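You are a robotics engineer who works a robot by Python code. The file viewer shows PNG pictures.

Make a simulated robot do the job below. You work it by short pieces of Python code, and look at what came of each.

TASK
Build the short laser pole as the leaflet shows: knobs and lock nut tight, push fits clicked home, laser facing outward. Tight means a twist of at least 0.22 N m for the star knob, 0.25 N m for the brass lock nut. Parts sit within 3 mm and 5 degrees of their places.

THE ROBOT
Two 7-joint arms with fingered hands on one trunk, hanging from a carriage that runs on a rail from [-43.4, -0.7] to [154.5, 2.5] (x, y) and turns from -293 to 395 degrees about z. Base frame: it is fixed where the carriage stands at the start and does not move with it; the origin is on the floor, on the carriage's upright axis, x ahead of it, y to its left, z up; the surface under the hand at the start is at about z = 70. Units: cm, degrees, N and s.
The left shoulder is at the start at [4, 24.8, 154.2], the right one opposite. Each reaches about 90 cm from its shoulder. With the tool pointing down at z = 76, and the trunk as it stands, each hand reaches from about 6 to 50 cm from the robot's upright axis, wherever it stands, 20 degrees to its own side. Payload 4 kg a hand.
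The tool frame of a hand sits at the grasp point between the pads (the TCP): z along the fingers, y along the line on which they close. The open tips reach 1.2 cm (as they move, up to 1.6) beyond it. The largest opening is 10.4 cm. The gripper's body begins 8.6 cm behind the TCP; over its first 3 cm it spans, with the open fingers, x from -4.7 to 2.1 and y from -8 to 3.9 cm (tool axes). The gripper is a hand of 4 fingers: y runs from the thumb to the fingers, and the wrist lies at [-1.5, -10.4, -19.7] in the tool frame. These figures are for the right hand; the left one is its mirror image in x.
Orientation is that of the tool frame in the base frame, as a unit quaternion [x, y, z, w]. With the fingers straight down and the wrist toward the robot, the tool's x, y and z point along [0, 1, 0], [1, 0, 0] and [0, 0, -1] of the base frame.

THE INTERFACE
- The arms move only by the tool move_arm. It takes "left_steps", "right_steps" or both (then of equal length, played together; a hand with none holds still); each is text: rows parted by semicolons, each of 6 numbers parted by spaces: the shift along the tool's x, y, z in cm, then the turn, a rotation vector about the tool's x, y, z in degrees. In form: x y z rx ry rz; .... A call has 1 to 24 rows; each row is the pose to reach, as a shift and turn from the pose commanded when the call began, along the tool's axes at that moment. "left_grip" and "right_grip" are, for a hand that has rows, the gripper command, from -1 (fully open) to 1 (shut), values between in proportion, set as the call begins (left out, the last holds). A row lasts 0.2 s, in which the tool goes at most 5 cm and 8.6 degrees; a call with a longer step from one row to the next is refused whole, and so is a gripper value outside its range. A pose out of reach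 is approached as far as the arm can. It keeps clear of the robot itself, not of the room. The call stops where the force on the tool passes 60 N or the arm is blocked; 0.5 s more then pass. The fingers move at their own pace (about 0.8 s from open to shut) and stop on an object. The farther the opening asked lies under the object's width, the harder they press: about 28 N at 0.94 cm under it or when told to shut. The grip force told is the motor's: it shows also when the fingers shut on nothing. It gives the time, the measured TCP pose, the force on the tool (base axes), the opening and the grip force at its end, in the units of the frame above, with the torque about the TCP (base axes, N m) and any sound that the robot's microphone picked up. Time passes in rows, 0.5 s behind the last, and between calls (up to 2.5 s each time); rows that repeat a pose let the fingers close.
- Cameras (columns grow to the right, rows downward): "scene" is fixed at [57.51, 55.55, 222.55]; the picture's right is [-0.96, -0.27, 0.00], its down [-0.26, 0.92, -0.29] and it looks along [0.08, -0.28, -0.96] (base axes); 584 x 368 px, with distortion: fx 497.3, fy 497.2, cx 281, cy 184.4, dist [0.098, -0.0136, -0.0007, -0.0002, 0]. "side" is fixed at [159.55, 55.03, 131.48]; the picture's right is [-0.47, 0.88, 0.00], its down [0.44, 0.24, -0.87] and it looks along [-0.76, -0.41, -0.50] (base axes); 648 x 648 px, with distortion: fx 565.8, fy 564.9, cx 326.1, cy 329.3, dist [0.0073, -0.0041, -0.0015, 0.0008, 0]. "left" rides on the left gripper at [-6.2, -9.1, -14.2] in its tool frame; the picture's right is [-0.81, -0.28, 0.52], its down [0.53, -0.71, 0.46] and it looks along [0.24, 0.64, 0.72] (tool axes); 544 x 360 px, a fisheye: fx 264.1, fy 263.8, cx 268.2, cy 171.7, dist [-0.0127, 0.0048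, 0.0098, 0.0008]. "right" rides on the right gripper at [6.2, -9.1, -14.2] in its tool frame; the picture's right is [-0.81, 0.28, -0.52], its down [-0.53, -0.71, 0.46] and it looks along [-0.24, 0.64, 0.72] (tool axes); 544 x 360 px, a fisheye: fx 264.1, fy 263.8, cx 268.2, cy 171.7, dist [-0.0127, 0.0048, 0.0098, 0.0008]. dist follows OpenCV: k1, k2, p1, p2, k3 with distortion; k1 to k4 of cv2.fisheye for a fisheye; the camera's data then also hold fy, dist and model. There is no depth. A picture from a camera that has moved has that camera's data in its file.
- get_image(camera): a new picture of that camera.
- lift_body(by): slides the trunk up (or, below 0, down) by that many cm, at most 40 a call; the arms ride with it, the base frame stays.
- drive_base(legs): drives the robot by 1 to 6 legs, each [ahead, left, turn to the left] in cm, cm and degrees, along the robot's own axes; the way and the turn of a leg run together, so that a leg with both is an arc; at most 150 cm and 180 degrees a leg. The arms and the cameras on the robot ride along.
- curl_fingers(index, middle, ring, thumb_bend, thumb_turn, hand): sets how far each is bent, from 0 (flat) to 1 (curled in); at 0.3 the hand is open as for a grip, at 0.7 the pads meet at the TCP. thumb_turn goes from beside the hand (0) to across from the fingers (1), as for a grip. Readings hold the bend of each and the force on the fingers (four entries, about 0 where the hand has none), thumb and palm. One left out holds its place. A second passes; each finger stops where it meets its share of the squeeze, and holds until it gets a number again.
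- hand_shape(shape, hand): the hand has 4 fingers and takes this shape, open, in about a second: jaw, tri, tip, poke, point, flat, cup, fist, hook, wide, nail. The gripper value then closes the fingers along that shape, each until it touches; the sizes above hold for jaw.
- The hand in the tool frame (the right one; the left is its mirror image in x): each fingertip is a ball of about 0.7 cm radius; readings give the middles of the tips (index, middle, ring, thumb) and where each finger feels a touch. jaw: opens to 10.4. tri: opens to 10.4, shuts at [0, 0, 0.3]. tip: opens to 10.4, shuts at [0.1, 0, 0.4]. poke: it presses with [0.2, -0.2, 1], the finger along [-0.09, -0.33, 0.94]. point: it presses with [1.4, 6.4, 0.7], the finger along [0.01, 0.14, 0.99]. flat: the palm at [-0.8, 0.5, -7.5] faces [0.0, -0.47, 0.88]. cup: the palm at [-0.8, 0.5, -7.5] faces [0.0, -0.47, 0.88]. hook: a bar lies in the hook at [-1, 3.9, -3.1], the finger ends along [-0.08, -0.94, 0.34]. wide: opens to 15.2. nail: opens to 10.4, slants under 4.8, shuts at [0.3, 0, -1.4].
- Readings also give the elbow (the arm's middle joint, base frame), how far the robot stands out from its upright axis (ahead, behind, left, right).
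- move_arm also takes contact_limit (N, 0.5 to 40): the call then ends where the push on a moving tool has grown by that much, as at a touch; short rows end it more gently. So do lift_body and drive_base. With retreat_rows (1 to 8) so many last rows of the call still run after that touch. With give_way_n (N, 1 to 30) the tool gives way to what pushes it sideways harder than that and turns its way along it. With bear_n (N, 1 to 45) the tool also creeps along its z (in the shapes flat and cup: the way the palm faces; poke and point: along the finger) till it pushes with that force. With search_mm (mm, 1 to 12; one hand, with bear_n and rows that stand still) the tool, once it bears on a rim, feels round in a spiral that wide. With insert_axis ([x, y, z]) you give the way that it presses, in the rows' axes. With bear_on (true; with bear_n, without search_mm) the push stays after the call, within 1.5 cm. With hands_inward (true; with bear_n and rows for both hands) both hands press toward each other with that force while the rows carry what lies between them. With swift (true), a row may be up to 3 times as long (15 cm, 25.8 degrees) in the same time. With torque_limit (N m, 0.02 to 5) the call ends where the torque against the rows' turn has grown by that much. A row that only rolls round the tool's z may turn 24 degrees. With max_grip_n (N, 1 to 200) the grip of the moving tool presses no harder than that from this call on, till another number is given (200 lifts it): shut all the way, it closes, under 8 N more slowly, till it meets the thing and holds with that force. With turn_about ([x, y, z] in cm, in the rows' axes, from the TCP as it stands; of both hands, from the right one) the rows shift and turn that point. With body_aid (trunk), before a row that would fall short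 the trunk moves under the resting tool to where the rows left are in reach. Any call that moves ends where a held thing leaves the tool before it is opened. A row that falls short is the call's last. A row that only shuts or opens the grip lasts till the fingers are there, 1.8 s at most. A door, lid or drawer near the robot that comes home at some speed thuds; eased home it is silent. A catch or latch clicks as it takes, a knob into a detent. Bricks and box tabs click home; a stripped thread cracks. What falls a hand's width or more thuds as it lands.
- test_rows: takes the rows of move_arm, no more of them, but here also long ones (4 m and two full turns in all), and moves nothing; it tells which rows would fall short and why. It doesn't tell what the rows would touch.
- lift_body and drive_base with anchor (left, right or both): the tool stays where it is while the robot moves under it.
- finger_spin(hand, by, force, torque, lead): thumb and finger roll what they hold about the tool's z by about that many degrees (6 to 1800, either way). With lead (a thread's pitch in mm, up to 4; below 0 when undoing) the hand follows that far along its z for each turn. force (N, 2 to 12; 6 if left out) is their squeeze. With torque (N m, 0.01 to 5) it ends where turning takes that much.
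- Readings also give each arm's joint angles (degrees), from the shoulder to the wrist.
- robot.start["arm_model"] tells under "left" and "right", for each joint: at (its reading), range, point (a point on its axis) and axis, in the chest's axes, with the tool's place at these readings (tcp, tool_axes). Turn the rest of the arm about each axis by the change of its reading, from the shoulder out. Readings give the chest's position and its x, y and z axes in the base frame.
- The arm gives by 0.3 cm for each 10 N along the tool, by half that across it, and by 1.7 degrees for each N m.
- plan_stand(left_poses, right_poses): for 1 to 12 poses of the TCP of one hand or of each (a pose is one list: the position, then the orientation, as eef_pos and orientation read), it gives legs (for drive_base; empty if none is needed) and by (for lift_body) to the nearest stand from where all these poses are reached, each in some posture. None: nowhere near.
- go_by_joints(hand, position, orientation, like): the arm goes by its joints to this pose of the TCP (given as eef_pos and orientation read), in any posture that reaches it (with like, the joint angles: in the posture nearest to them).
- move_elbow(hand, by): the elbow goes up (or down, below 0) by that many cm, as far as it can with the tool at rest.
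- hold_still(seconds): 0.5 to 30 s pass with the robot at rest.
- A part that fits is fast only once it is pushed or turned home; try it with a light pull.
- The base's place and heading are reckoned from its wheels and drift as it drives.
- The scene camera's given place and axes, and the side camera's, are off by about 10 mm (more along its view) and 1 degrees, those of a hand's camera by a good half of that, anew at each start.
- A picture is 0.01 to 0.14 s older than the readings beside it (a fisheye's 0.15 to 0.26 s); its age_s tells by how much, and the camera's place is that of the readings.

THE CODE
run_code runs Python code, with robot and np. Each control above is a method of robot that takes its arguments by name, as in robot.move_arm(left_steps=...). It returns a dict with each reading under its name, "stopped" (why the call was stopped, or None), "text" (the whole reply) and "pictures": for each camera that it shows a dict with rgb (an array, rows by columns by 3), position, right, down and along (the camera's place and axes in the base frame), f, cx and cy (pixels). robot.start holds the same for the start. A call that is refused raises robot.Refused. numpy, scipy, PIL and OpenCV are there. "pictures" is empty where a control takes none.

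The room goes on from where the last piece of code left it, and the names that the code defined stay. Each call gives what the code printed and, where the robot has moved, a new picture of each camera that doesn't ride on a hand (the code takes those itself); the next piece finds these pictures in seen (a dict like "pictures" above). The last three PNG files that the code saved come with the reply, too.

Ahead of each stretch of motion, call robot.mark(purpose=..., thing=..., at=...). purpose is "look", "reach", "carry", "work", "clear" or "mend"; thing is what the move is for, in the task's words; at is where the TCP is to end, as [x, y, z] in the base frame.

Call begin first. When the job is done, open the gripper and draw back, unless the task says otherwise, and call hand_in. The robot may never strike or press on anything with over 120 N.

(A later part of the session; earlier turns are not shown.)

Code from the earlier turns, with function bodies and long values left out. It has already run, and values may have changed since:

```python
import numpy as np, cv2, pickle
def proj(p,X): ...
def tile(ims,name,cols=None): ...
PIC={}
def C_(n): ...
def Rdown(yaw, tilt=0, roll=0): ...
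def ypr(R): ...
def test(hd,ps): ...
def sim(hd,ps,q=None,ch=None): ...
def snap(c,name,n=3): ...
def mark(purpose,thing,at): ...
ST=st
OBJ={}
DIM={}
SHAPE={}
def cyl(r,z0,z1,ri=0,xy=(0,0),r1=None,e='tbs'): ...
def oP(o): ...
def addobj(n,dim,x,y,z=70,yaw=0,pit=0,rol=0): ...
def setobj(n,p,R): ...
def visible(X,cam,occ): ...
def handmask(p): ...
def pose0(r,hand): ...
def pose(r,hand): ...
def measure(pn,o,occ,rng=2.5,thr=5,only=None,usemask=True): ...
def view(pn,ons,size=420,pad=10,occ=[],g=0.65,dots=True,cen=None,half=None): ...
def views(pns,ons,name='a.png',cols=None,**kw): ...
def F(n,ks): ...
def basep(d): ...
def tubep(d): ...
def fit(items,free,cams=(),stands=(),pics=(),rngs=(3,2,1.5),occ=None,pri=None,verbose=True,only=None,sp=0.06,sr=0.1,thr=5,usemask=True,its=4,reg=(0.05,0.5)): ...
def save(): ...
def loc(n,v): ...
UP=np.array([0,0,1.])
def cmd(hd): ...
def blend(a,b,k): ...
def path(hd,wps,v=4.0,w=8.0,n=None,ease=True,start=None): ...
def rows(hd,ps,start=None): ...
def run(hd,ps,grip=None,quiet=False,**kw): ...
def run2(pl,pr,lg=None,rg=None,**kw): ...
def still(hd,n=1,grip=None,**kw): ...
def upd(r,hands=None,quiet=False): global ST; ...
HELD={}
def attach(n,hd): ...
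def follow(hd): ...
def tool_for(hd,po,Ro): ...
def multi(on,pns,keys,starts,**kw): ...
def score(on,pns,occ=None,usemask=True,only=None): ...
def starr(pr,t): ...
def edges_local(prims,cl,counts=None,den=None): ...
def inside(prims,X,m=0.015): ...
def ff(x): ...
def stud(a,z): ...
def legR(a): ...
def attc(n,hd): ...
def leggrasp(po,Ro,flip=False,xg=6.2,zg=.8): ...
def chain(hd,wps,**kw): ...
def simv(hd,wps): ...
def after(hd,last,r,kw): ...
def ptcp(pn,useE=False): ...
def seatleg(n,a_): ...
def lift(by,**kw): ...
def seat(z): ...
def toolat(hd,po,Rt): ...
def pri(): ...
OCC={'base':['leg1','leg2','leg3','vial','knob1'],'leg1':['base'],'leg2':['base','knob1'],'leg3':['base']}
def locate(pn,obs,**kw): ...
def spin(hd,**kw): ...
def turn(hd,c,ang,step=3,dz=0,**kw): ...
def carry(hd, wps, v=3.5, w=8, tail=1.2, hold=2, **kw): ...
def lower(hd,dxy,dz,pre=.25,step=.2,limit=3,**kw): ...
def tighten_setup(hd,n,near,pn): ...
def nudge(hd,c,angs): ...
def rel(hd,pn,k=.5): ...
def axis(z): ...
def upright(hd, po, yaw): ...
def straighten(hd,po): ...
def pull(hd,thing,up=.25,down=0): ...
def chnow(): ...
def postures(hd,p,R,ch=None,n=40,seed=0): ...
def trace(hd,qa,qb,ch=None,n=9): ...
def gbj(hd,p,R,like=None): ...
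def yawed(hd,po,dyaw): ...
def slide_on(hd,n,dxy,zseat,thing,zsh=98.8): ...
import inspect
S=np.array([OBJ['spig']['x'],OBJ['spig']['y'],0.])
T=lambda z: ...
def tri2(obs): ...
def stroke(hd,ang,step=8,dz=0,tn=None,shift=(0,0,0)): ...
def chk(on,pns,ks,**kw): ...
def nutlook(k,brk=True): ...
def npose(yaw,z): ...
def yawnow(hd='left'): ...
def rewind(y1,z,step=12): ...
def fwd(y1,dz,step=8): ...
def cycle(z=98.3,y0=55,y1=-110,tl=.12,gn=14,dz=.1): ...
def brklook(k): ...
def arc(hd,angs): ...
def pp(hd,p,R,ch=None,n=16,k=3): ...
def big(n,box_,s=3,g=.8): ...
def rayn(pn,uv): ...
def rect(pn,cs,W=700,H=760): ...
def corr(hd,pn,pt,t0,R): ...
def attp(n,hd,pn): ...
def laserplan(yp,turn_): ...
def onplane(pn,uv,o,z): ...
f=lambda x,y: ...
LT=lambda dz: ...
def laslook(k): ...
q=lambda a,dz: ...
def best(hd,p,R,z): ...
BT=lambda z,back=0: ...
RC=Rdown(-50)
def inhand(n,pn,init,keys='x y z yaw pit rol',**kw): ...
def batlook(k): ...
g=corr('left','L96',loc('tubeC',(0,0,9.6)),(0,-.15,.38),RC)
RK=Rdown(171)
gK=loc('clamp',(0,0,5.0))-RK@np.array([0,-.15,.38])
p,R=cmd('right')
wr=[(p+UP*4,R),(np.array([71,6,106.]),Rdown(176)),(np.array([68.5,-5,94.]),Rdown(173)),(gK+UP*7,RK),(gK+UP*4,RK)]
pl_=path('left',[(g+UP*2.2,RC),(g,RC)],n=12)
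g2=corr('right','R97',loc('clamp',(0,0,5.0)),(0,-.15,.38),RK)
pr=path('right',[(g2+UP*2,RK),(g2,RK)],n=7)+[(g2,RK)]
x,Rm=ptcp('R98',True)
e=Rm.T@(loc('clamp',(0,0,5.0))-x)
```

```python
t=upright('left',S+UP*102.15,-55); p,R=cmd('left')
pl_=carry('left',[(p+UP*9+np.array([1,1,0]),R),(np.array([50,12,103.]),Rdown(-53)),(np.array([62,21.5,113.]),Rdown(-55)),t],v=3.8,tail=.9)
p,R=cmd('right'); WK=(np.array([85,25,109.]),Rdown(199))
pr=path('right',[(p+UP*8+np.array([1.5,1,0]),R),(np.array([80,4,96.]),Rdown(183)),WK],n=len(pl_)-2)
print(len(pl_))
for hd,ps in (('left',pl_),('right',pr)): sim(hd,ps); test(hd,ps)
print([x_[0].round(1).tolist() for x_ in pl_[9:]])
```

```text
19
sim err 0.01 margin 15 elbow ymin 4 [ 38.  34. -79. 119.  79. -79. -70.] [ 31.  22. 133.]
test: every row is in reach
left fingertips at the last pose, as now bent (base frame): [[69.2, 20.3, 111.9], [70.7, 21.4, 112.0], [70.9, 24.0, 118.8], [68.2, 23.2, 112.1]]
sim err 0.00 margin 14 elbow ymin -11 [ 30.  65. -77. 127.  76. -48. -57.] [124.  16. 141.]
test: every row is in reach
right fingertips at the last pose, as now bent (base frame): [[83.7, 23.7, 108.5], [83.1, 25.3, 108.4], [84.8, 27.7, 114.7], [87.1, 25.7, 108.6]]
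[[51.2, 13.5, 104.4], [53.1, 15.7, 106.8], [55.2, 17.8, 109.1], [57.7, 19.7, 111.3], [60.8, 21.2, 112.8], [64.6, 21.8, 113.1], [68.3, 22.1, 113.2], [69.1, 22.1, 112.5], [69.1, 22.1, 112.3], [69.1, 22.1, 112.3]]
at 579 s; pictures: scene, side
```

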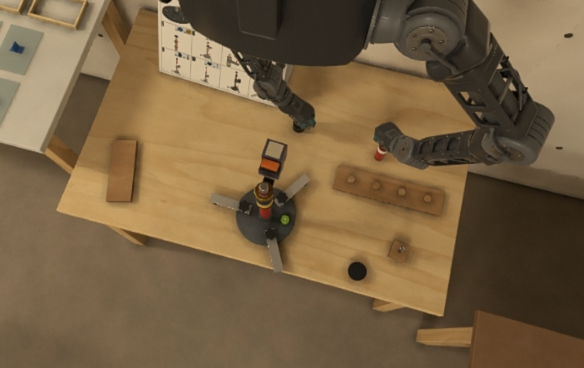

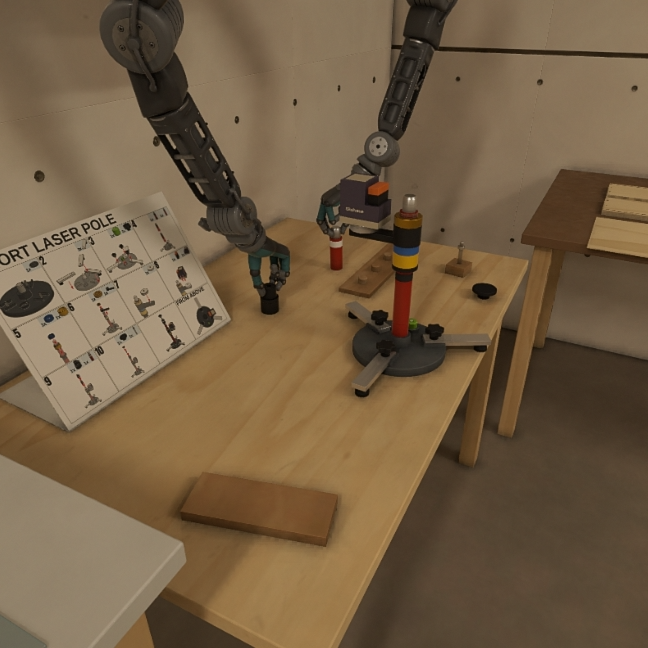

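```python
p,R=cmd('right'); WK=(np.array([85,15,107.]),Rdown(188))
pr=path('right',[(p+UP*8+np.array([1.5,1,0]),R),(np.array([79,2,95.]),Rdown(180)),WK],n=len(pl_)-2)
test('right',pr)
mark('carry','short tube',upright('left',S+UP*98.8,-55)[0])
r=run2(pl_,pr); follow('left'); follow('right')
for c_,n in [('left','L'),('side','D'),('scene','S')]: snap(c_,n+'100')
OBJ['laser'].update(x=68.97,y=12.6,z=95.53,yaw=-91.9,pit=.5,rol=0); OBJ['batt'].update(x=69.05,y=16.28,z=97.47,yaw=88.1,pit=-.5,rol=0)
OCC['spig']=['nut','tubeC']; OCC['nut']=['spig','tubeB','tubeC']; OCC['laser']=['spig','nut','batt','tubeC']; OCC['batt']=['laser','tubeC']; OCC['brk']+=['tubeC']
locate('L100',['laser','batt','spig','nut','brk'])
fit([('tubeC',['L100','D100'])],F('tubeC','x y z pit rol'))
print('tube-spigot',oP(OBJ['tubeC'])-oP(OBJ['spig'])); chk('spig',['L100','D100'],'x y z')
tile([view('L100',['tubeC','spig','nut','laser','batt'],size=700,occ=['tubeC','laser','nut','batt']),view('D100',['tubeC','spig'],size=700)],'a.png',2)
```

```text
test: every row is in reach
right fingertips at the last pose, as now bent (base frame): [[83.4, 14.0, 106.5], [83.2, 15.7, 106.5], [85.3, 17.6, 112.8], [87.2, 15.2, 106.6]]
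t 582.9 stopped: None | chest z 155.07
  >> left joints allow a turn about the tool's z of: [170.0, -210.0] | right joints allow a turn about the tool's z of: [200.0, -220.0]
  left [ 69.04  22.11 112.31] ypr [305.1  -0.3   0.1] F [0.3, -0.7, 0.4] T [0.02, -0.01, 0.03] w 1.85 g 18.1 tri ff [7.2, 8.8, 0.0, 0.0, 15.8, 0.1]
    q [58, 34, -99, 119, 88, -63, -68] elb [30.0, 28.0, 140.0] tips [[-0.9, 1.35, 0.24], [0.81, 1.58, 0.28], [2.49, -0.37, -6.58], [0.1, -1.53, 0.21]]
     left_touch [[-0.61, 1.04, 0.27], [0.8, 1.12, 0.27], None, [0.06, -1.14, 0.12]]
  right [ 84.82  15.11 106.87] ypr [188.1   0.4   0.2] F [-0.5, -0.9, -0.8] T [0.0, 0.02, 0.02] w 2.25 g 18.1 tri ff [5.4, 9.5, 0.0, 0.0, 15.9, 0.0]
    q [31, 71, -98, 136, 42, -32, -25] elb [126.0, 14.0, 143.0] tips [[0.82, 1.5, 0.27], [-0.83, 1.74, 0.36], [-2.39, -0.45, -6.52], [-0.12, -2.08, 0.15]]
     right_touch [[0.44, 1.17, 0.28], [-0.9, 1.3, 0.34], None, [-0.1, -1.58, 0.2]]

L100 [-0.09 -0.01  0.09  0.04 -0.02 -0.12] laser/L100 505 0.27 | batt/L100 146 0.30 | spig/L100 9 0.53 | nut/L100 94 0.60 | brk/L100 120 0.41
tubeC: x=68.93(0.03) y=22.23(0.02) z=102.03(0.02) pit=-0.40(0.24) rol=0.26(0.17)
tubeC/L100 165 0.32 | tubeC/D100 129 0.43
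tube-spigot [-0.1   0.04  0.5 ]
spig: x=68.81(0.05) y=22.13(0.03) z=101.79(0.04)
spig/L100 25 0.43 | spig/D100 33 0.21
at 583 s; pictures: scene, side, a.png
```

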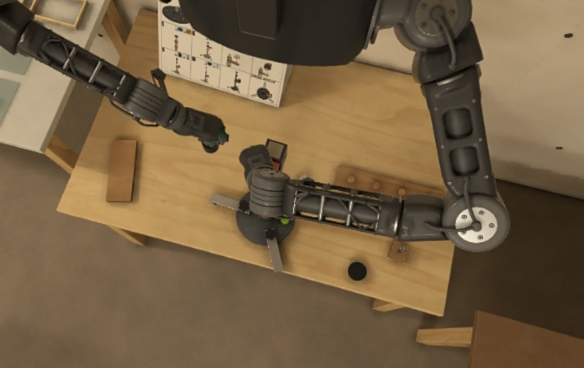

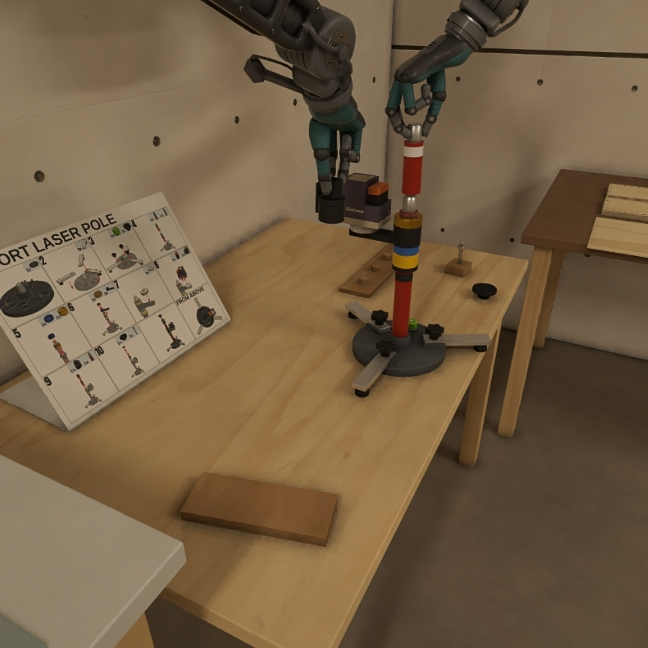

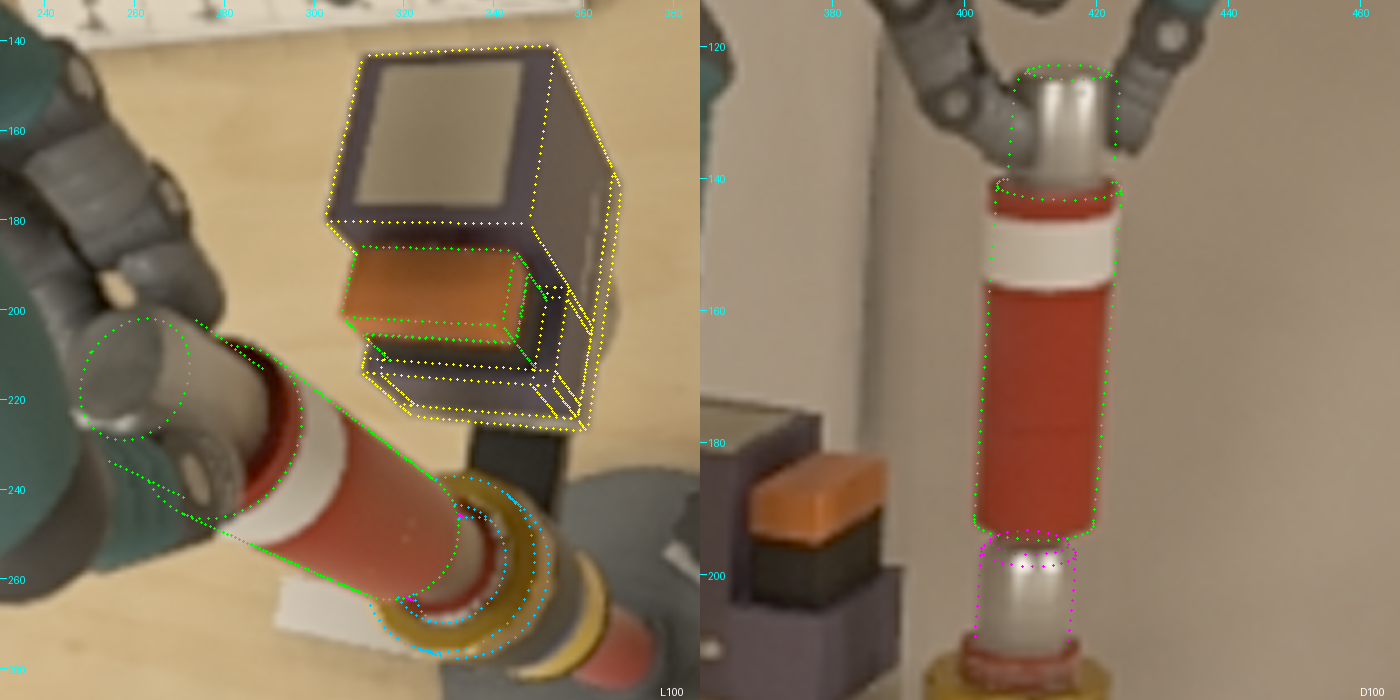

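```python
print(SHAPE[OBJ['tubeC']['dim']](DIM[OBJ['tubeC']['dim']]))
DIM[OBJ['tubeC']['dim']]['sr']=1.23
multi('tubeC',['L100','D100'],'x y z pit rol',[dict(pit=a,rol=b) for a in(0,1.5,3) for b in(0,1.5)],rngs=(3,2))
o=dict(OBJ['spig'])
fit([('spig',['D97','S97'])],F('spig','x y'),occ={'spig':['nut']}); OBJ['spig'].update(o)
fit([('spig',['D61','S61'])],F('spig','x y'),occ={'spig':[]}); OBJ['spig'].update(o)
fit([('spig',['D78','S78'])],F('spig','x y'),occ={'spig':['nut']}); OBJ['spig'].update(o)
fit([('spig',['L89','D89','S89'])],F('spig','x y'),occ={'spig':['nut']}); OBJ['spig'].update(o)
print('tube-spigot',oP(OBJ['tubeC'])-oP(OBJ['spig']))
tile([view('L100',['tubeC','spig'],size=700,occ=['tubeC']),view('D100',['tubeC','spig'],size=700)],'a.png',2)
```

```text
[('cyl', 1.532493056599136, 1.532493056599136, 0, 8.407915411769745, 0, (0, 0), 'tbs'), ('cyl', 1.2769335852052552, 1.2769335852052552, 8.407915411769745, 10.801604897096915, 0, (0, 0), 's'), ('cyl', 1.2769335852052552, 0.9769335852052552, 10.801604897096915, 11.101604897096916, 0, (0, 0), 'ts')]
tubeC: x=68.86(0.03) y=22.26(0.02) z=102.11(0.02) pit=1.87(0.23) rol=1.17(0.14)
tubeC/L100 172 0.32 | tubeC/D100 128 0.21
spig: x=68.98(0.04) y=22.11(0.05)
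spig/D97 42 0.33 | spig/S97 47 0.32
spig: x=68.89(0.05) y=22.26(0.05)
spig/D61 16 0.20 | spig/S61 34 0.51
spig: x=68.95(0.04) y=22.13(0.04)
spig/D78 51 0.23 | spig/S78 47 0.34
spig: x=69.01(0.01) y=22.12(0.01)
spig/L89 121 0.13 | spig/D89 41 0.38 | spig/S89 47 0.40
tube-spigot [-0.17  0.07  0.58]
at 583 s; pictures: a.png
```

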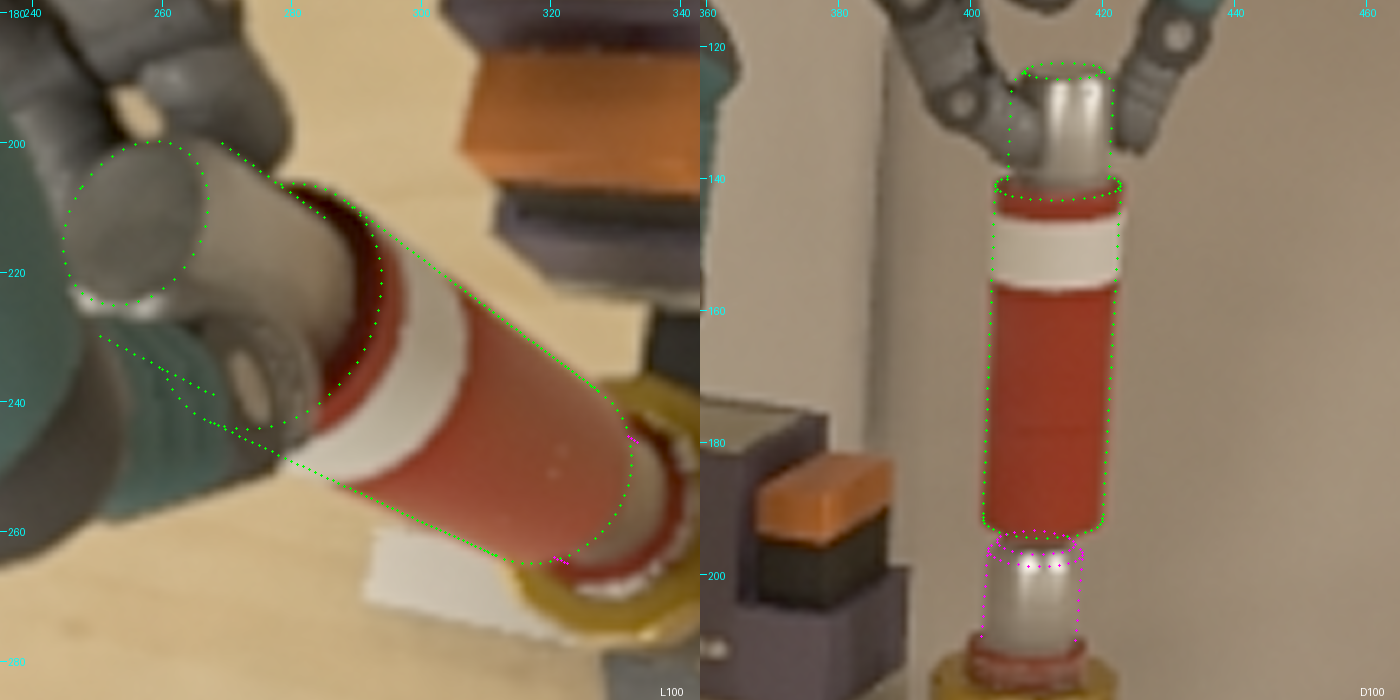

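```python
OBJ['spig'].update(x=69.0,y=22.13); S2=np.array([69.0,22.13,0])
attc('tubeC','left'); OFFC=pose(ST,'left')[0][2]-OBJ['tubeC']['z']
TC=lambda z: straighten('left',S2+UP*z)
tg=[TC(z) for z in np.r_[101.95,101.85,101.65,101.45,101.25,101.0,100.7,100.35,100.0,99.7,99.45,99.25,99.1,98.95,98.8,98.65,98.5]]
ps=[blend(cmd('left'),tg[0],.6)]+tg; print(tg[0][0]-cmd('left')[0])
r=run('left',ps,contact_limit=7)
print('tube bottom',pose(r,'left')[0][2]-OFFC)
def tublook(k):
    follow('left')
    for c_,n in [('left','L'),('side','D')]: snap(c_,n+str(k))
    locate('L%d'%k,['laser','batt','nut','brk'])
    fit([('tubeC',['L%d'%k,'D%d'%k])],F('tubeC','x y z pit rol'))
    tile([view('L%d'%k,['tubeC','nut'],size=600,occ=['tubeC']),view('D%d'%k,['tubeC','nut'],size=600)],'a.png',2)
tublook(101)
```

```text
[-0.17  0.1  -0.16]
t 585.0 stopped: stopped in row 8 (left hand): the force on the tool changed by as much as was asked; the commanded pose now lies on the row's line, as far along as the tool got | chest z 155.06
  >> left joints allow a turn about the tool's z of: [170.0, -210.0] | stopped in row 8 (left hand): the force on the tool changed by as much as was asked; the commanded pose now lies on the row's line, as far along as the tool got
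  left [ 69.02  22.19 111.74] ypr [304.9   0.1  -2.1] F [0.4, -0.8, 1.9] T [0.0, -0.03, -0.01] w 1.71 g 17.8 tri ff [8.3, 8.7, 0.0, 0.1, 16.2, 0.0]
    q [57, 35, -98, 117, 90, -63, -72] elb [30.0, 27.0, 139.0] tips [[-0.9, 1.35, 0.24], [0.81, 1.58, 0.28], [2.49, -0.37, -6.58], [0.12, -1.57, 0.32]]
     left_touch [[-0.59, 1.12, 0.28], [0.76, 1.07, 0.24], None, [-0.01, -1.06, 0.38]]
    off target [ 0.09 -0.03  3.03]
tube bottom 101.53893202522278

L101 [-0.06 -0.06  0.05 -0.04 -0.02 -0.13] laser/L101 499 0.24 | batt/L101 143 0.32 | nut/L101 98 0.49 | brk/L101 121 0.38
tubeC: x=69.24(0.03) y=21.82(0.01) z=101.64(0.02) pit=-0.90(0.20) rol=-1.85(0.14)
tubeC/L101 173 0.24 | tubeC/D101 130 0.15
at 585 s; pictures: scene, side, a.png
```

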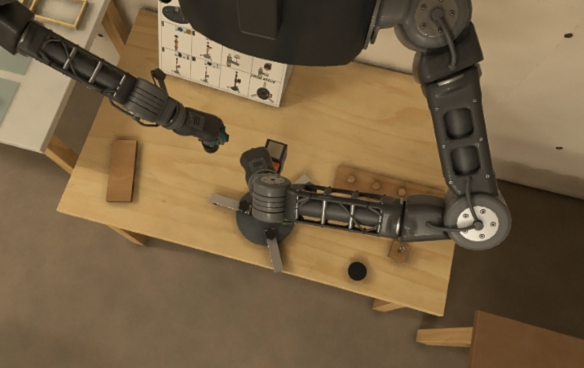

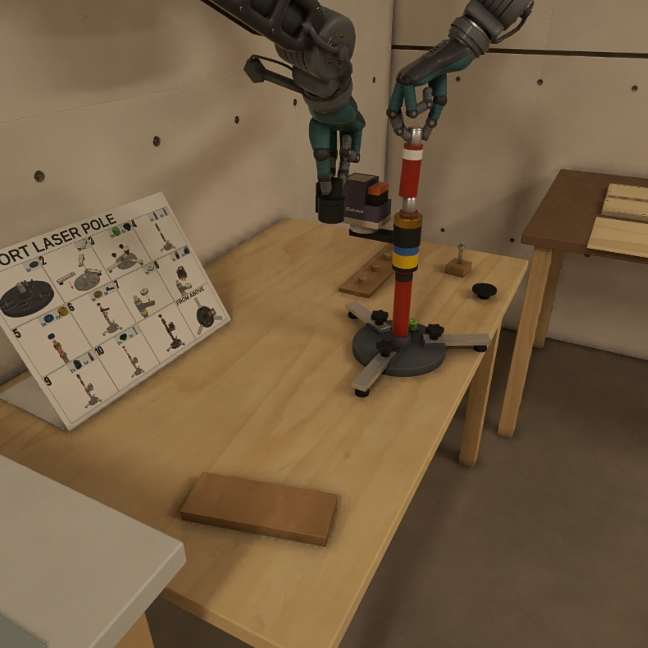

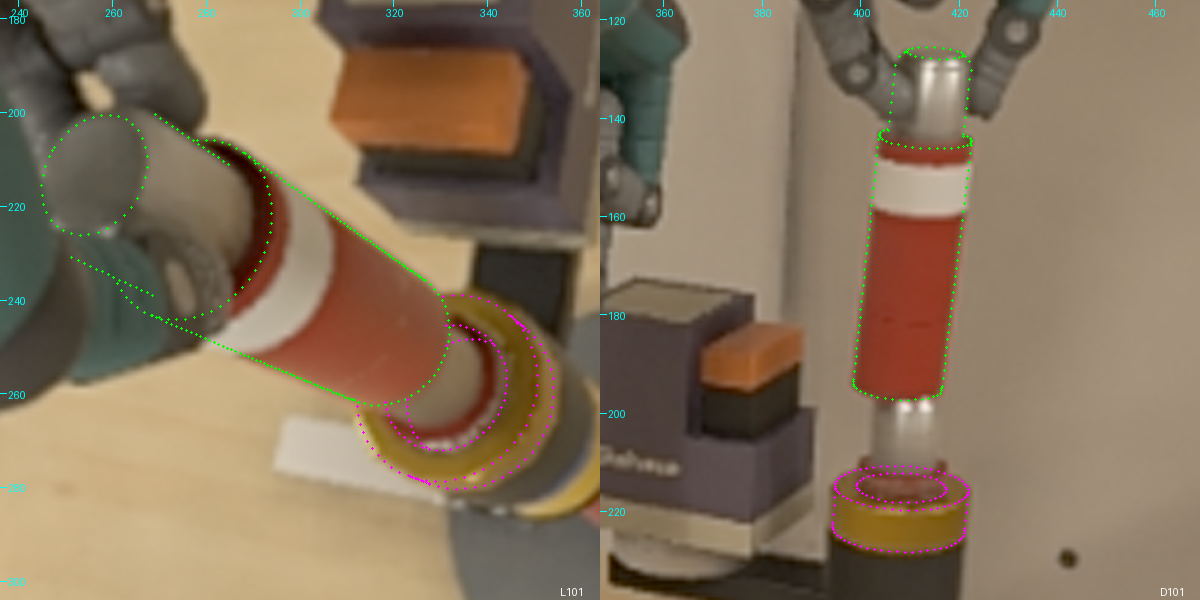

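```python
attc('tubeC','left'); OFFC=pose(ST,'left')[0][2]-OBJ['tubeC']['z']
p,R=cmd('left'); t=TC(101.8); print(t[0]-p, ypr(t[1]))
mark('mend','short tube',t[0])
r=run('left',[(p+UP*.2,R),blend((p+UP*.2,R),t,.6),t,t])
tublook(102); print('tube-spigot',oP(OBJ['tubeC'])-oP(OBJ['spig']))
```

```text
[-0.11 -0.03  0.17] [304.98   0.81  -0.18]
t 585.8 stopped: None | chest z 155.06
  >> left joints allow a turn about the tool's z of: [180.0, -210.0]
  left [ 68.78  22.3  111.74] ypr [304.9   0.7  -0.3] F [0.0, 0.7, 0.1] T [0.0, 0.0, -0.04] w 1.71 g 17.8 tri ff [8.1, 8.3, 0.1, 0.0, 15.9, 0.0]
    q [57, 35, -99, 119, 88, -63, -70] elb [30.0, 28.0, 139.0] tips [[-0.9, 1.35, 0.24], [0.81, 1.58, 0.28], [2.49, -0.37, -6.58], [0.12, -1.57, 0.32]]
     left_touch [[-0.62, 1.1, 0.25], [0.66, 1.12, 0.35], None, [-0.03, -1.1, 0.25]]
    off target [-0.13  0.14 -0.17]

L102 [-0.05 -0.12  0.1  -0.15 -0.08 -0.17] laser/L102 517 0.28 | batt/L102 152 0.43 | nut/L102 97 0.47 | brk/L102 119 0.34
tubeC: x=68.88(0.03) y=22.00(0.02) z=101.67(0.02) pit=-0.73(0.26) rol=-0.57(0.15)
tubeC/L102 151 0.28 | tubeC/D102 133 0.20
tube-spigot [-0.12 -0.13  0.14]
at 586 s; pictures: scene, side, a.png
```

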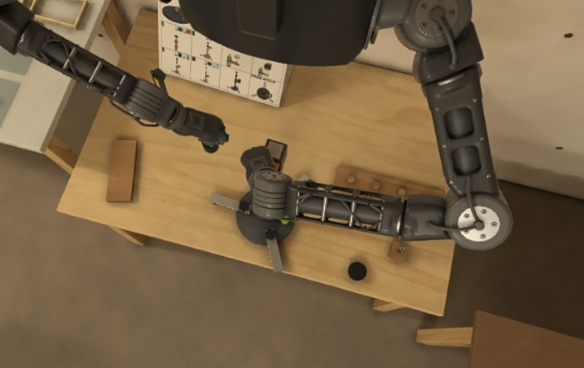

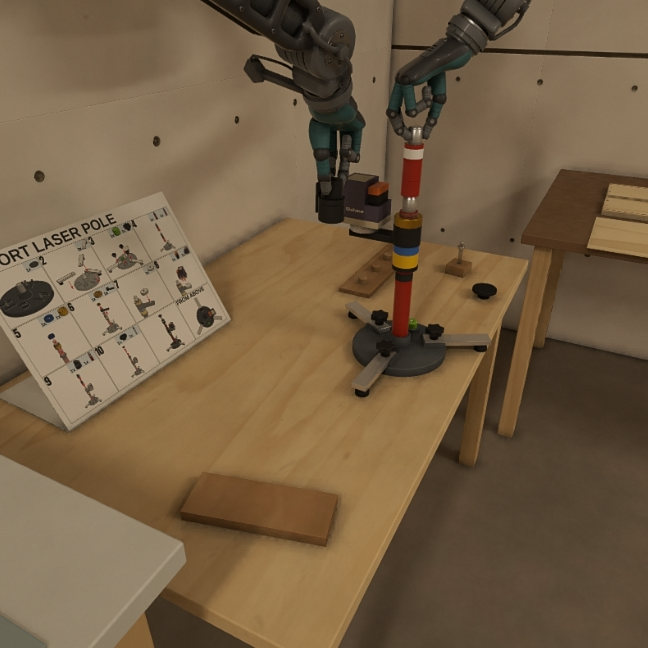

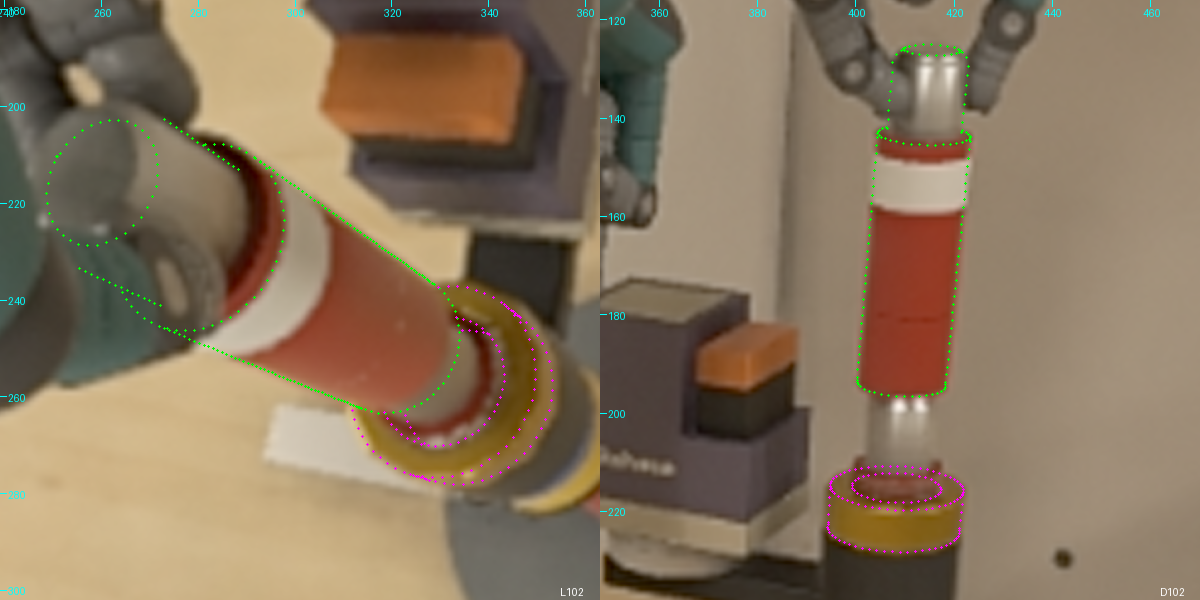

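```python
OBJ['tubeC'].update(x=69.24,y=21.82,z=101.64,pit=-.9,rol=-1.85,yaw=0); attp('tubeC','left','L101'); HC=HELD['left']
x,Rm=ptcp('L102',True); setobj('tubeC',x+Rm@HC[1],Rm@HC[2]); print(OBJ['tubeC'])
fit([('tubeC',['L102','D102'])],F('tubeC','x y z pit rol'),rngs=(2,1.3))
print('tube-spigot',oP(OBJ['tubeC'])-oP(OBJ['spig']))
chk('nut',['L102','D102'],'x y')
tile([view('L102',['tubeC','nut','spig'],size=600,occ=['tubeC']),view('D102',['tubeC','spig'],size=600,half=22,cen=S2+UP*101.5),view('D102',['tubeC','spig'],size=600,half=22,cen=S2+UP*101.5,dots=False)],'a.png',3)
```

```text
in hand tubeC [ 0.01  0.04 10.23]
{'dim': 'tubeC', 'x': np.float64(69.07729194234572), 'y': np.float64(21.94570140864336), 'z': np.float64(101.78724429069871), 'yaw': np.float64(0.03997713026985005), 'pit': np.float64(-0.35142884849533895), 'rol': np.float64(-0.2425099817250697)}
tubeC: x=68.82(0.04) y=22.03(0.02) z=101.77(0.03) pit=1.14(0.26) rol=-0.02(0.17)
tubeC/L102 153 0.26 | tubeC/D102 128 0.35
tube-spigot [-0.18 -0.1   0.24]
nut: x=68.95(0.02) y=22.17(0.02)
nut/L102 111 0.48 | nut/D102 90 0.31
at 586 s; pictures: a.png
```

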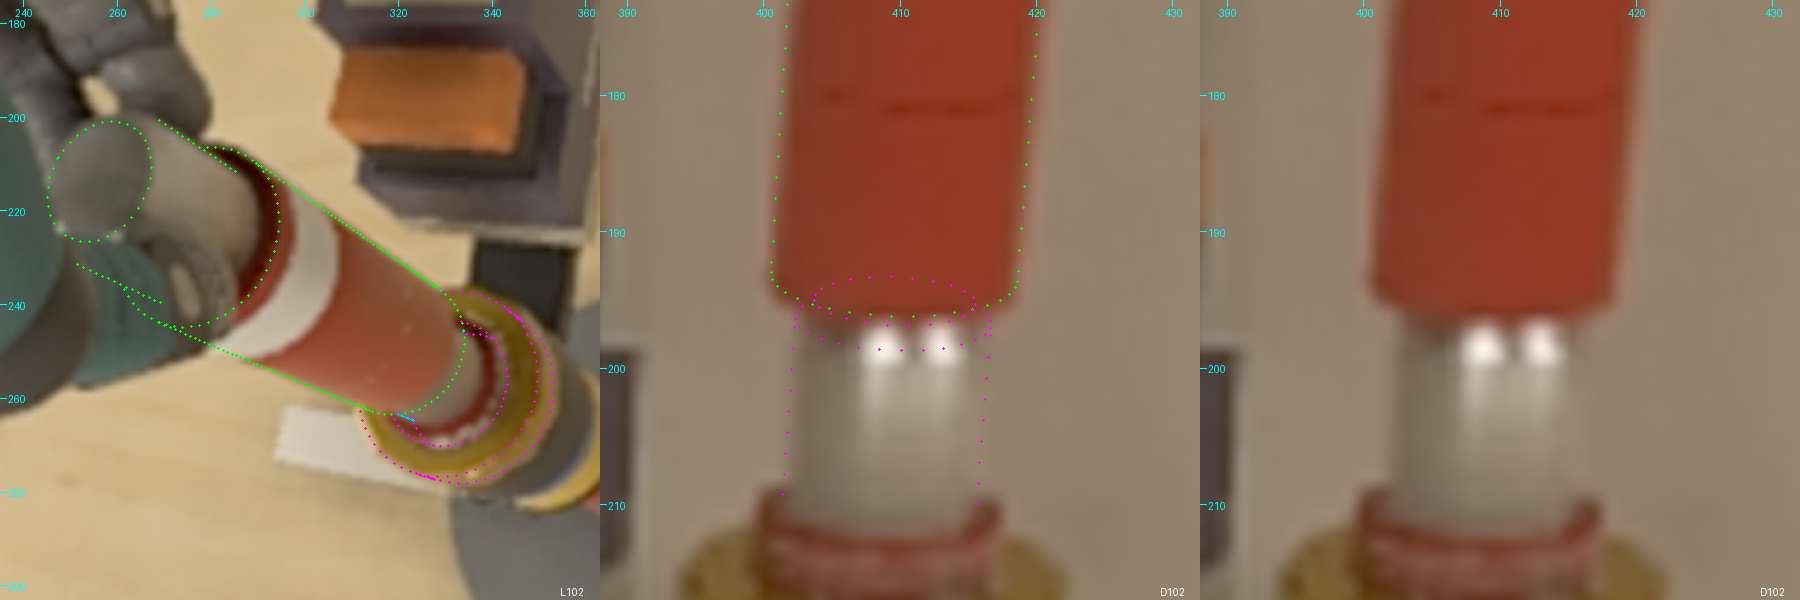

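```python
o=dict(OBJ['tubeC']); ims=[]
cen=S2+UP*101.0
ims.append(view('L102',['tubeC','spig'],size=600,half=28,cen=cen,dots=False))
ims.append(view('L102',['tubeC','spig','nut'],size=600,half=28,cen=cen,occ=['tubeC']))
setobj('tubeC',x+Rm@HC[1],Rm@HC[2]); ims.append(view('L102',['tubeC','spig','nut'],size=600,half=28,cen=cen,occ=['tubeC']))
OBJ['tubeC'].update(o); tile(ims,'a.png',3)
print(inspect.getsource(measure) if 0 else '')
```

```text
at 586 s; pictures: a.png
```

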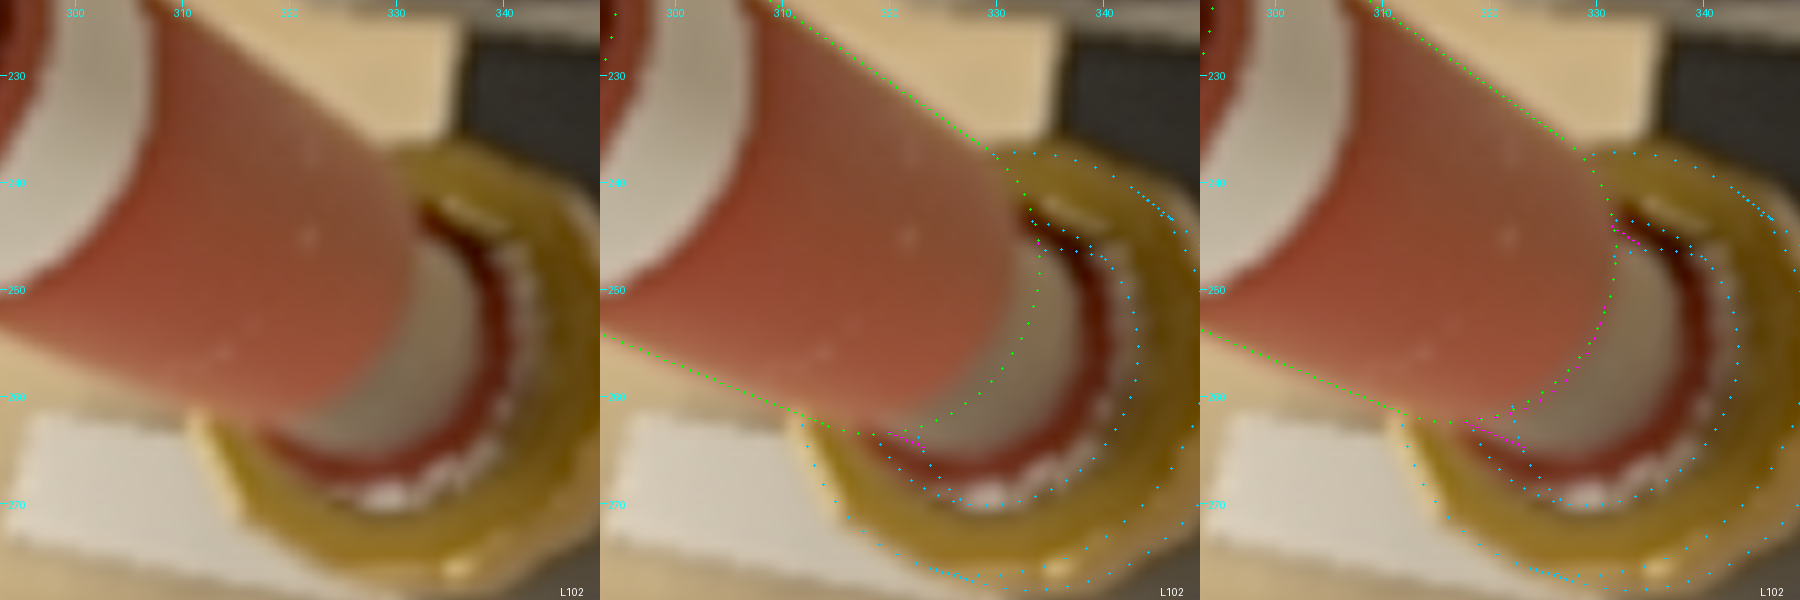

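```python
setobj('tubeC',x+Rm@HC[1],Rm@HC[2])
DIM['sh']=dict(r=1.23,R=1.52); SHAPE['sh']=lambda d:[cyl(d['r'],0,2.4,e='bs'),cyl(d['R'],-.3,0,e='t')]
addobj('sh','sh',69.0,22.13,98.8)
fit([('sh',['D102','D101','D100','D97'])],F('sh','y z'),occ={'sh':['tubeC']},rngs=(2,1.2))
fit([('sh',['L102'])],F('sh','x y'),occ={'sh':['tubeC']},rngs=(2,1.2))
o=dict(OBJ['tubeC']); fit([('tubeC',['D102'])],F('tubeC','y z rol'),rngs=(1.5,1)); OBJ['tubeC'].update(o)
fit([('tubeC',['L102'])],F('tubeC','x y'),rngs=(1.2,1))
print(OBJ['tubeC'])
tile([view('L102',['tubeC','sh'],size=600,half=28,cen=cen,occ=['tubeC']),view('D102',['tubeC','sh'],size=600,half=22,cen=cen)],'a.png',2)
```

```text
sh: y=22.15(0.02) z=98.88(0.02)
sh/D102 51 0.27 | sh/D101 50 0.31 | sh/D100 50 0.25 | sh/D97 50 0.19
sh: x=69.01(0.02) y=22.14(0.02)
sh/L102 74 0.21
tubeC: y=22.09(0.03) z=101.73(0.03) rol=-0.60(0.38)
tubeC/D102 128 0.17
tubeC: x=69.08(0.02) y=21.93(0.01)
tubeC/L102 162 0.27
{'dim': 'tubeC', 'x': np.float64(69.07802458425057), 'y': np.float64(21.928362677714105), 'z': np.float64(101.78724429069871), 'yaw': np.float64(0.03997713026985005), 'pit': np.float64(-0.35142884849533895), 'rol': np.float64(-0.2425099817250697)}
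at 586 s; pictures: a.png
```

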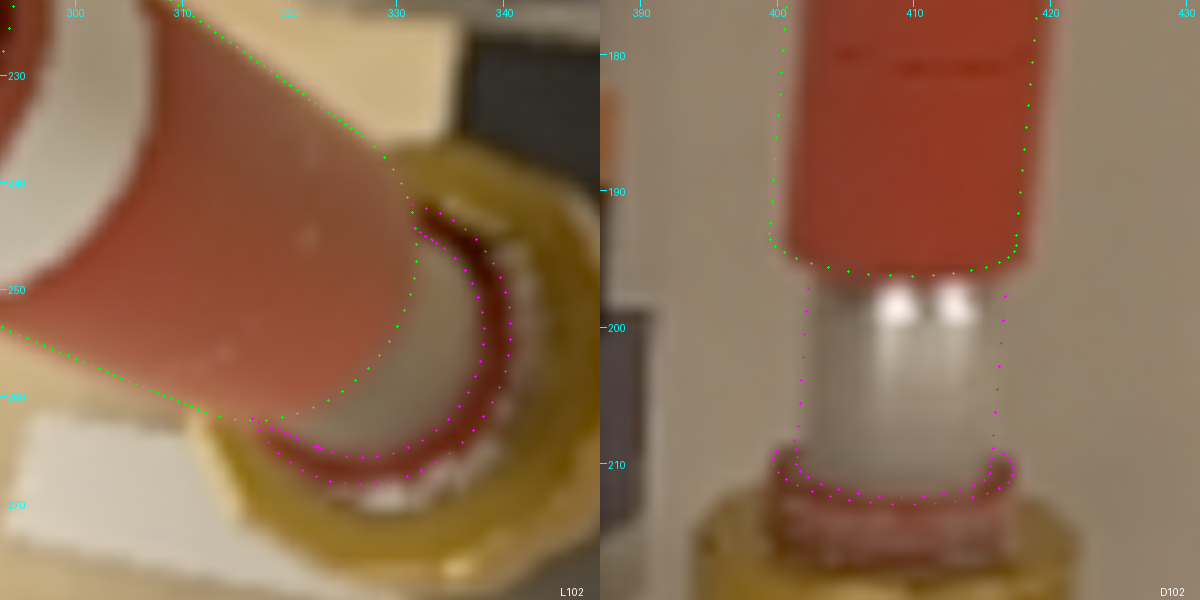

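```python
p,R=cmd('left'); pm=pose(ST,'left')[0]; print(p,pm); OFFC=pm[2]-101.75
d=np.array([.02,.14,0]); p0=(p+pm)/2*np.array([1,1,0])+UP*pm[2]
ps=[(p+d,R),(p+d-UP*.1,R)]+[(p+d-UP*z,R) for z in np.r_[.25,.4,.55,.7,.9,1.15,1.45,1.75,2.05,2.3,2.5,2.65,2.8,2.95,3.1,3.25,3.4]]
mark('carry','short tube',pm+d-UP*2.9)
r=run('left',ps,contact_limit=7)
print('tube bottom',pose(r,'left')[0][2]-OFFC)
def tublook(k):
    for c_,n in [('left','L'),('side','D')]: snap(c_,n+str(k))
    locate('L%d'%k,['laser','batt','nut','brk'])
    x,Rm=ptcp('L%d'%k,True); setobj('tubeC',x+Rm@HC[1],Rm@HC[2])
    fit([('tubeC',['L%d'%k,'D%d'%k])],F('tubeC','x y z pit rol'))
    tile([view('L%d'%k,['tubeC','nut'],size=600,occ=['tubeC']),view('D%d'%k,['tubeC','nut'],size=600)],'a.png',2)
tublook(103)
```

```text
[ 68.86  22.22 111.84] [ 68.78  22.3  111.74]
t 590.1 stopped: stopped in row 19 (left hand): the force on the tool changed by as much as was asked; the commanded pose now lies on the row's line, as far along as the tool got | chest z 155.06
  >> left joints allow a turn about the tool's z of: [180.0, -220.0] | heard: snap | stopped in row 19 (left hand): the force on the tool changed by as much as was asked; the commanded pose now lies on the row's line, as far along as the tool got
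  left [ 68.91  22.17 109.01] ypr [305.    0.7  -0.4] F [1.5, -1.3, 0.5] T [0.05, -0.05, 0.0] w 1.7 g 18.1 tri ff [9.0, 8.8, 0.0, 0.0, 15.3, 0.0]
    q [55, 34, -100, 115, 86, -61, -73] elb [30.0, 27.0, 138.0] tips [[-0.9, 1.35, 0.24], [0.81, 1.58, 0.28], [2.49, -0.37, -6.58], [0.05, -1.51, 0.26]]
     left_touch [[-0.61, 1.14, 0.34], [0.71, 1.11, 0.33], None, [0.01, -1.07, 0.31]]
    off target [ 0.03 -0.19  0.57]
tube bottom 99.02000000000001

L103 [ 0.03  0.01  0.12  0.07 -0.11 -0.09] laser/L103 543 0.24 | batt/L103 159 0.35 | nut/L103 96 0.60 | brk/L103 130 0.37
tubeC: x=68.84(0.03) y=22.14(0.02) z=98.94(0.02) pit=0.60(0.22) rol=0.13(0.16)
tubeC/L103 174 0.40 | tubeC/D103 127 0.17
at 590 s; pictures: scene, side, a.png
```

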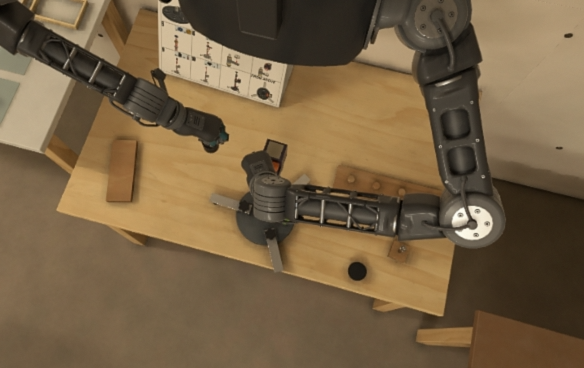

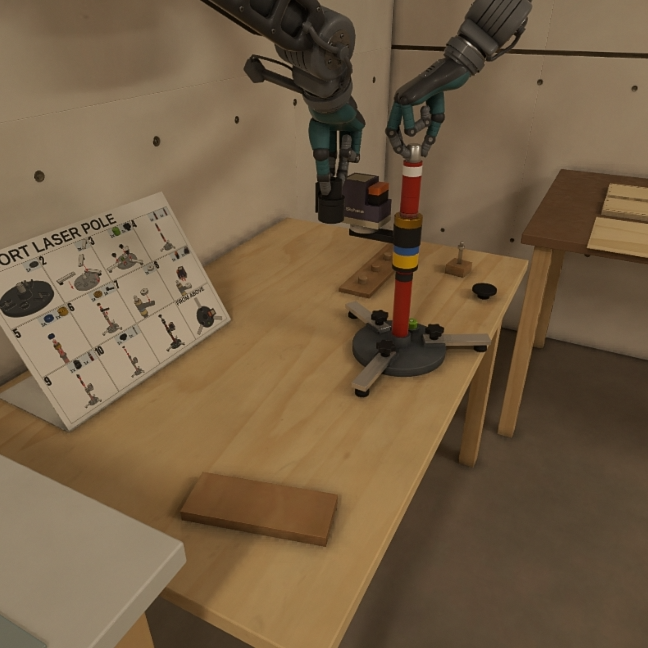

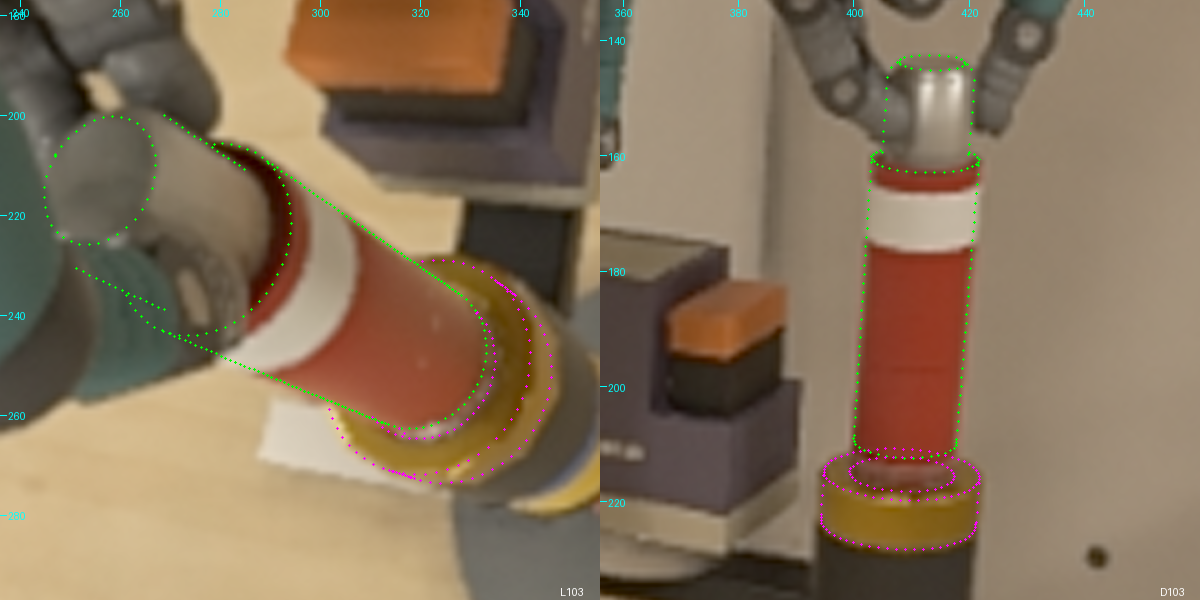

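```python
r=pull('left','short tube',up=.3)
HELD.pop('left'); OBJ['tubeC'].update(x=68.98,y=22.13,z=98.9,pit=0,rol=0); save()
print(SHAPE['rod'](DIM['rod']))
P0=loc('rod',(0,0,5)); cand=[]
for n,p_ in PIC.items():
    try:
        c=C_(n); uv=proj(c,P0)[0]; d=(P0-c['position']); H,W=p_['rgb'].shape[:2]
        if d@c['along']>0 and 25<uv[0]<W-25 and 20<uv[1]<H-20 and p_['cam'] in('left','right'): cand.append((round(float(np.linalg.norm(d))),n))
    except Exception as e: pass
cand.sort(); print(cand[:24])
tile([view(n,['rod'],size=400,dots=False,g=.55,pad=8) for d,n in cand[:10]]+[view(n,['rod'],size=400,dots=False,g=.55,pad=4) for n in('D97','S97')],'b.png',4)
```

```text
t 591.0 stopped: None | chest z 155.06
  >> left joints allow a turn about the tool's z of: [180.0, -220.0]
  left [ 68.78  22.26 109.17] ypr [305.    0.7  -0.4] F [1.2, -0.6, -7.4] T [0.02, -0.07, -0.01] w 1.65 g 18.2 tri ff [8.6, 8.7, 0.1, 0.1, 14.1, 0.0]
    q [55, 34, -100, 115, 86, -61, -73] elb [30.0, 27.0, 138.0] tips [[-0.9, 1.35, 0.24], [0.82, 1.53, 0.38], [2.49, -0.37, -6.58], [0.05, -1.51, 0.26]]
     left_mean force [2.0, -1.53, -6.97]
     left_touch [[-0.61, 1.06, 0.33], [0.76, 1.15, 0.37], None, [0.01, -1.06, 0.33]]
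    off target [-0.13  0.09 -0.14]
[('cyl', 0.45, 0.45, 2.5, 7, 0, (0, 0), 's'), ('cyl', 0.75, 0.75, 7, 7.4, 0, (0, 0), 'tbs'), ('cyl', 0.45, 0.45, 7.4, 8.4, 0, (0, 0), 'ts')]
[(16, 'L62'), (16, 'L63'), (19, 'L57'), (19, 'L60'), (19, 'L61'), (30, 'L39'), (32, 'L38'), (36, 'L0'), (48, 'R6'), (50, 'R14'), (50, 'R15'), (50, 'R16'), (50, 'R30'), (53, 'L84'), (53, 'L85'), (54, 'L83'), (55, 'L69'), (55, 'L70'), (55, 'L71'), (55, 'R39'), (55, 'R42'), (56, 'L68'), (56, 'R38'), (57, 'R45')]
at 591 s; pictures: scene, side, b.png
```

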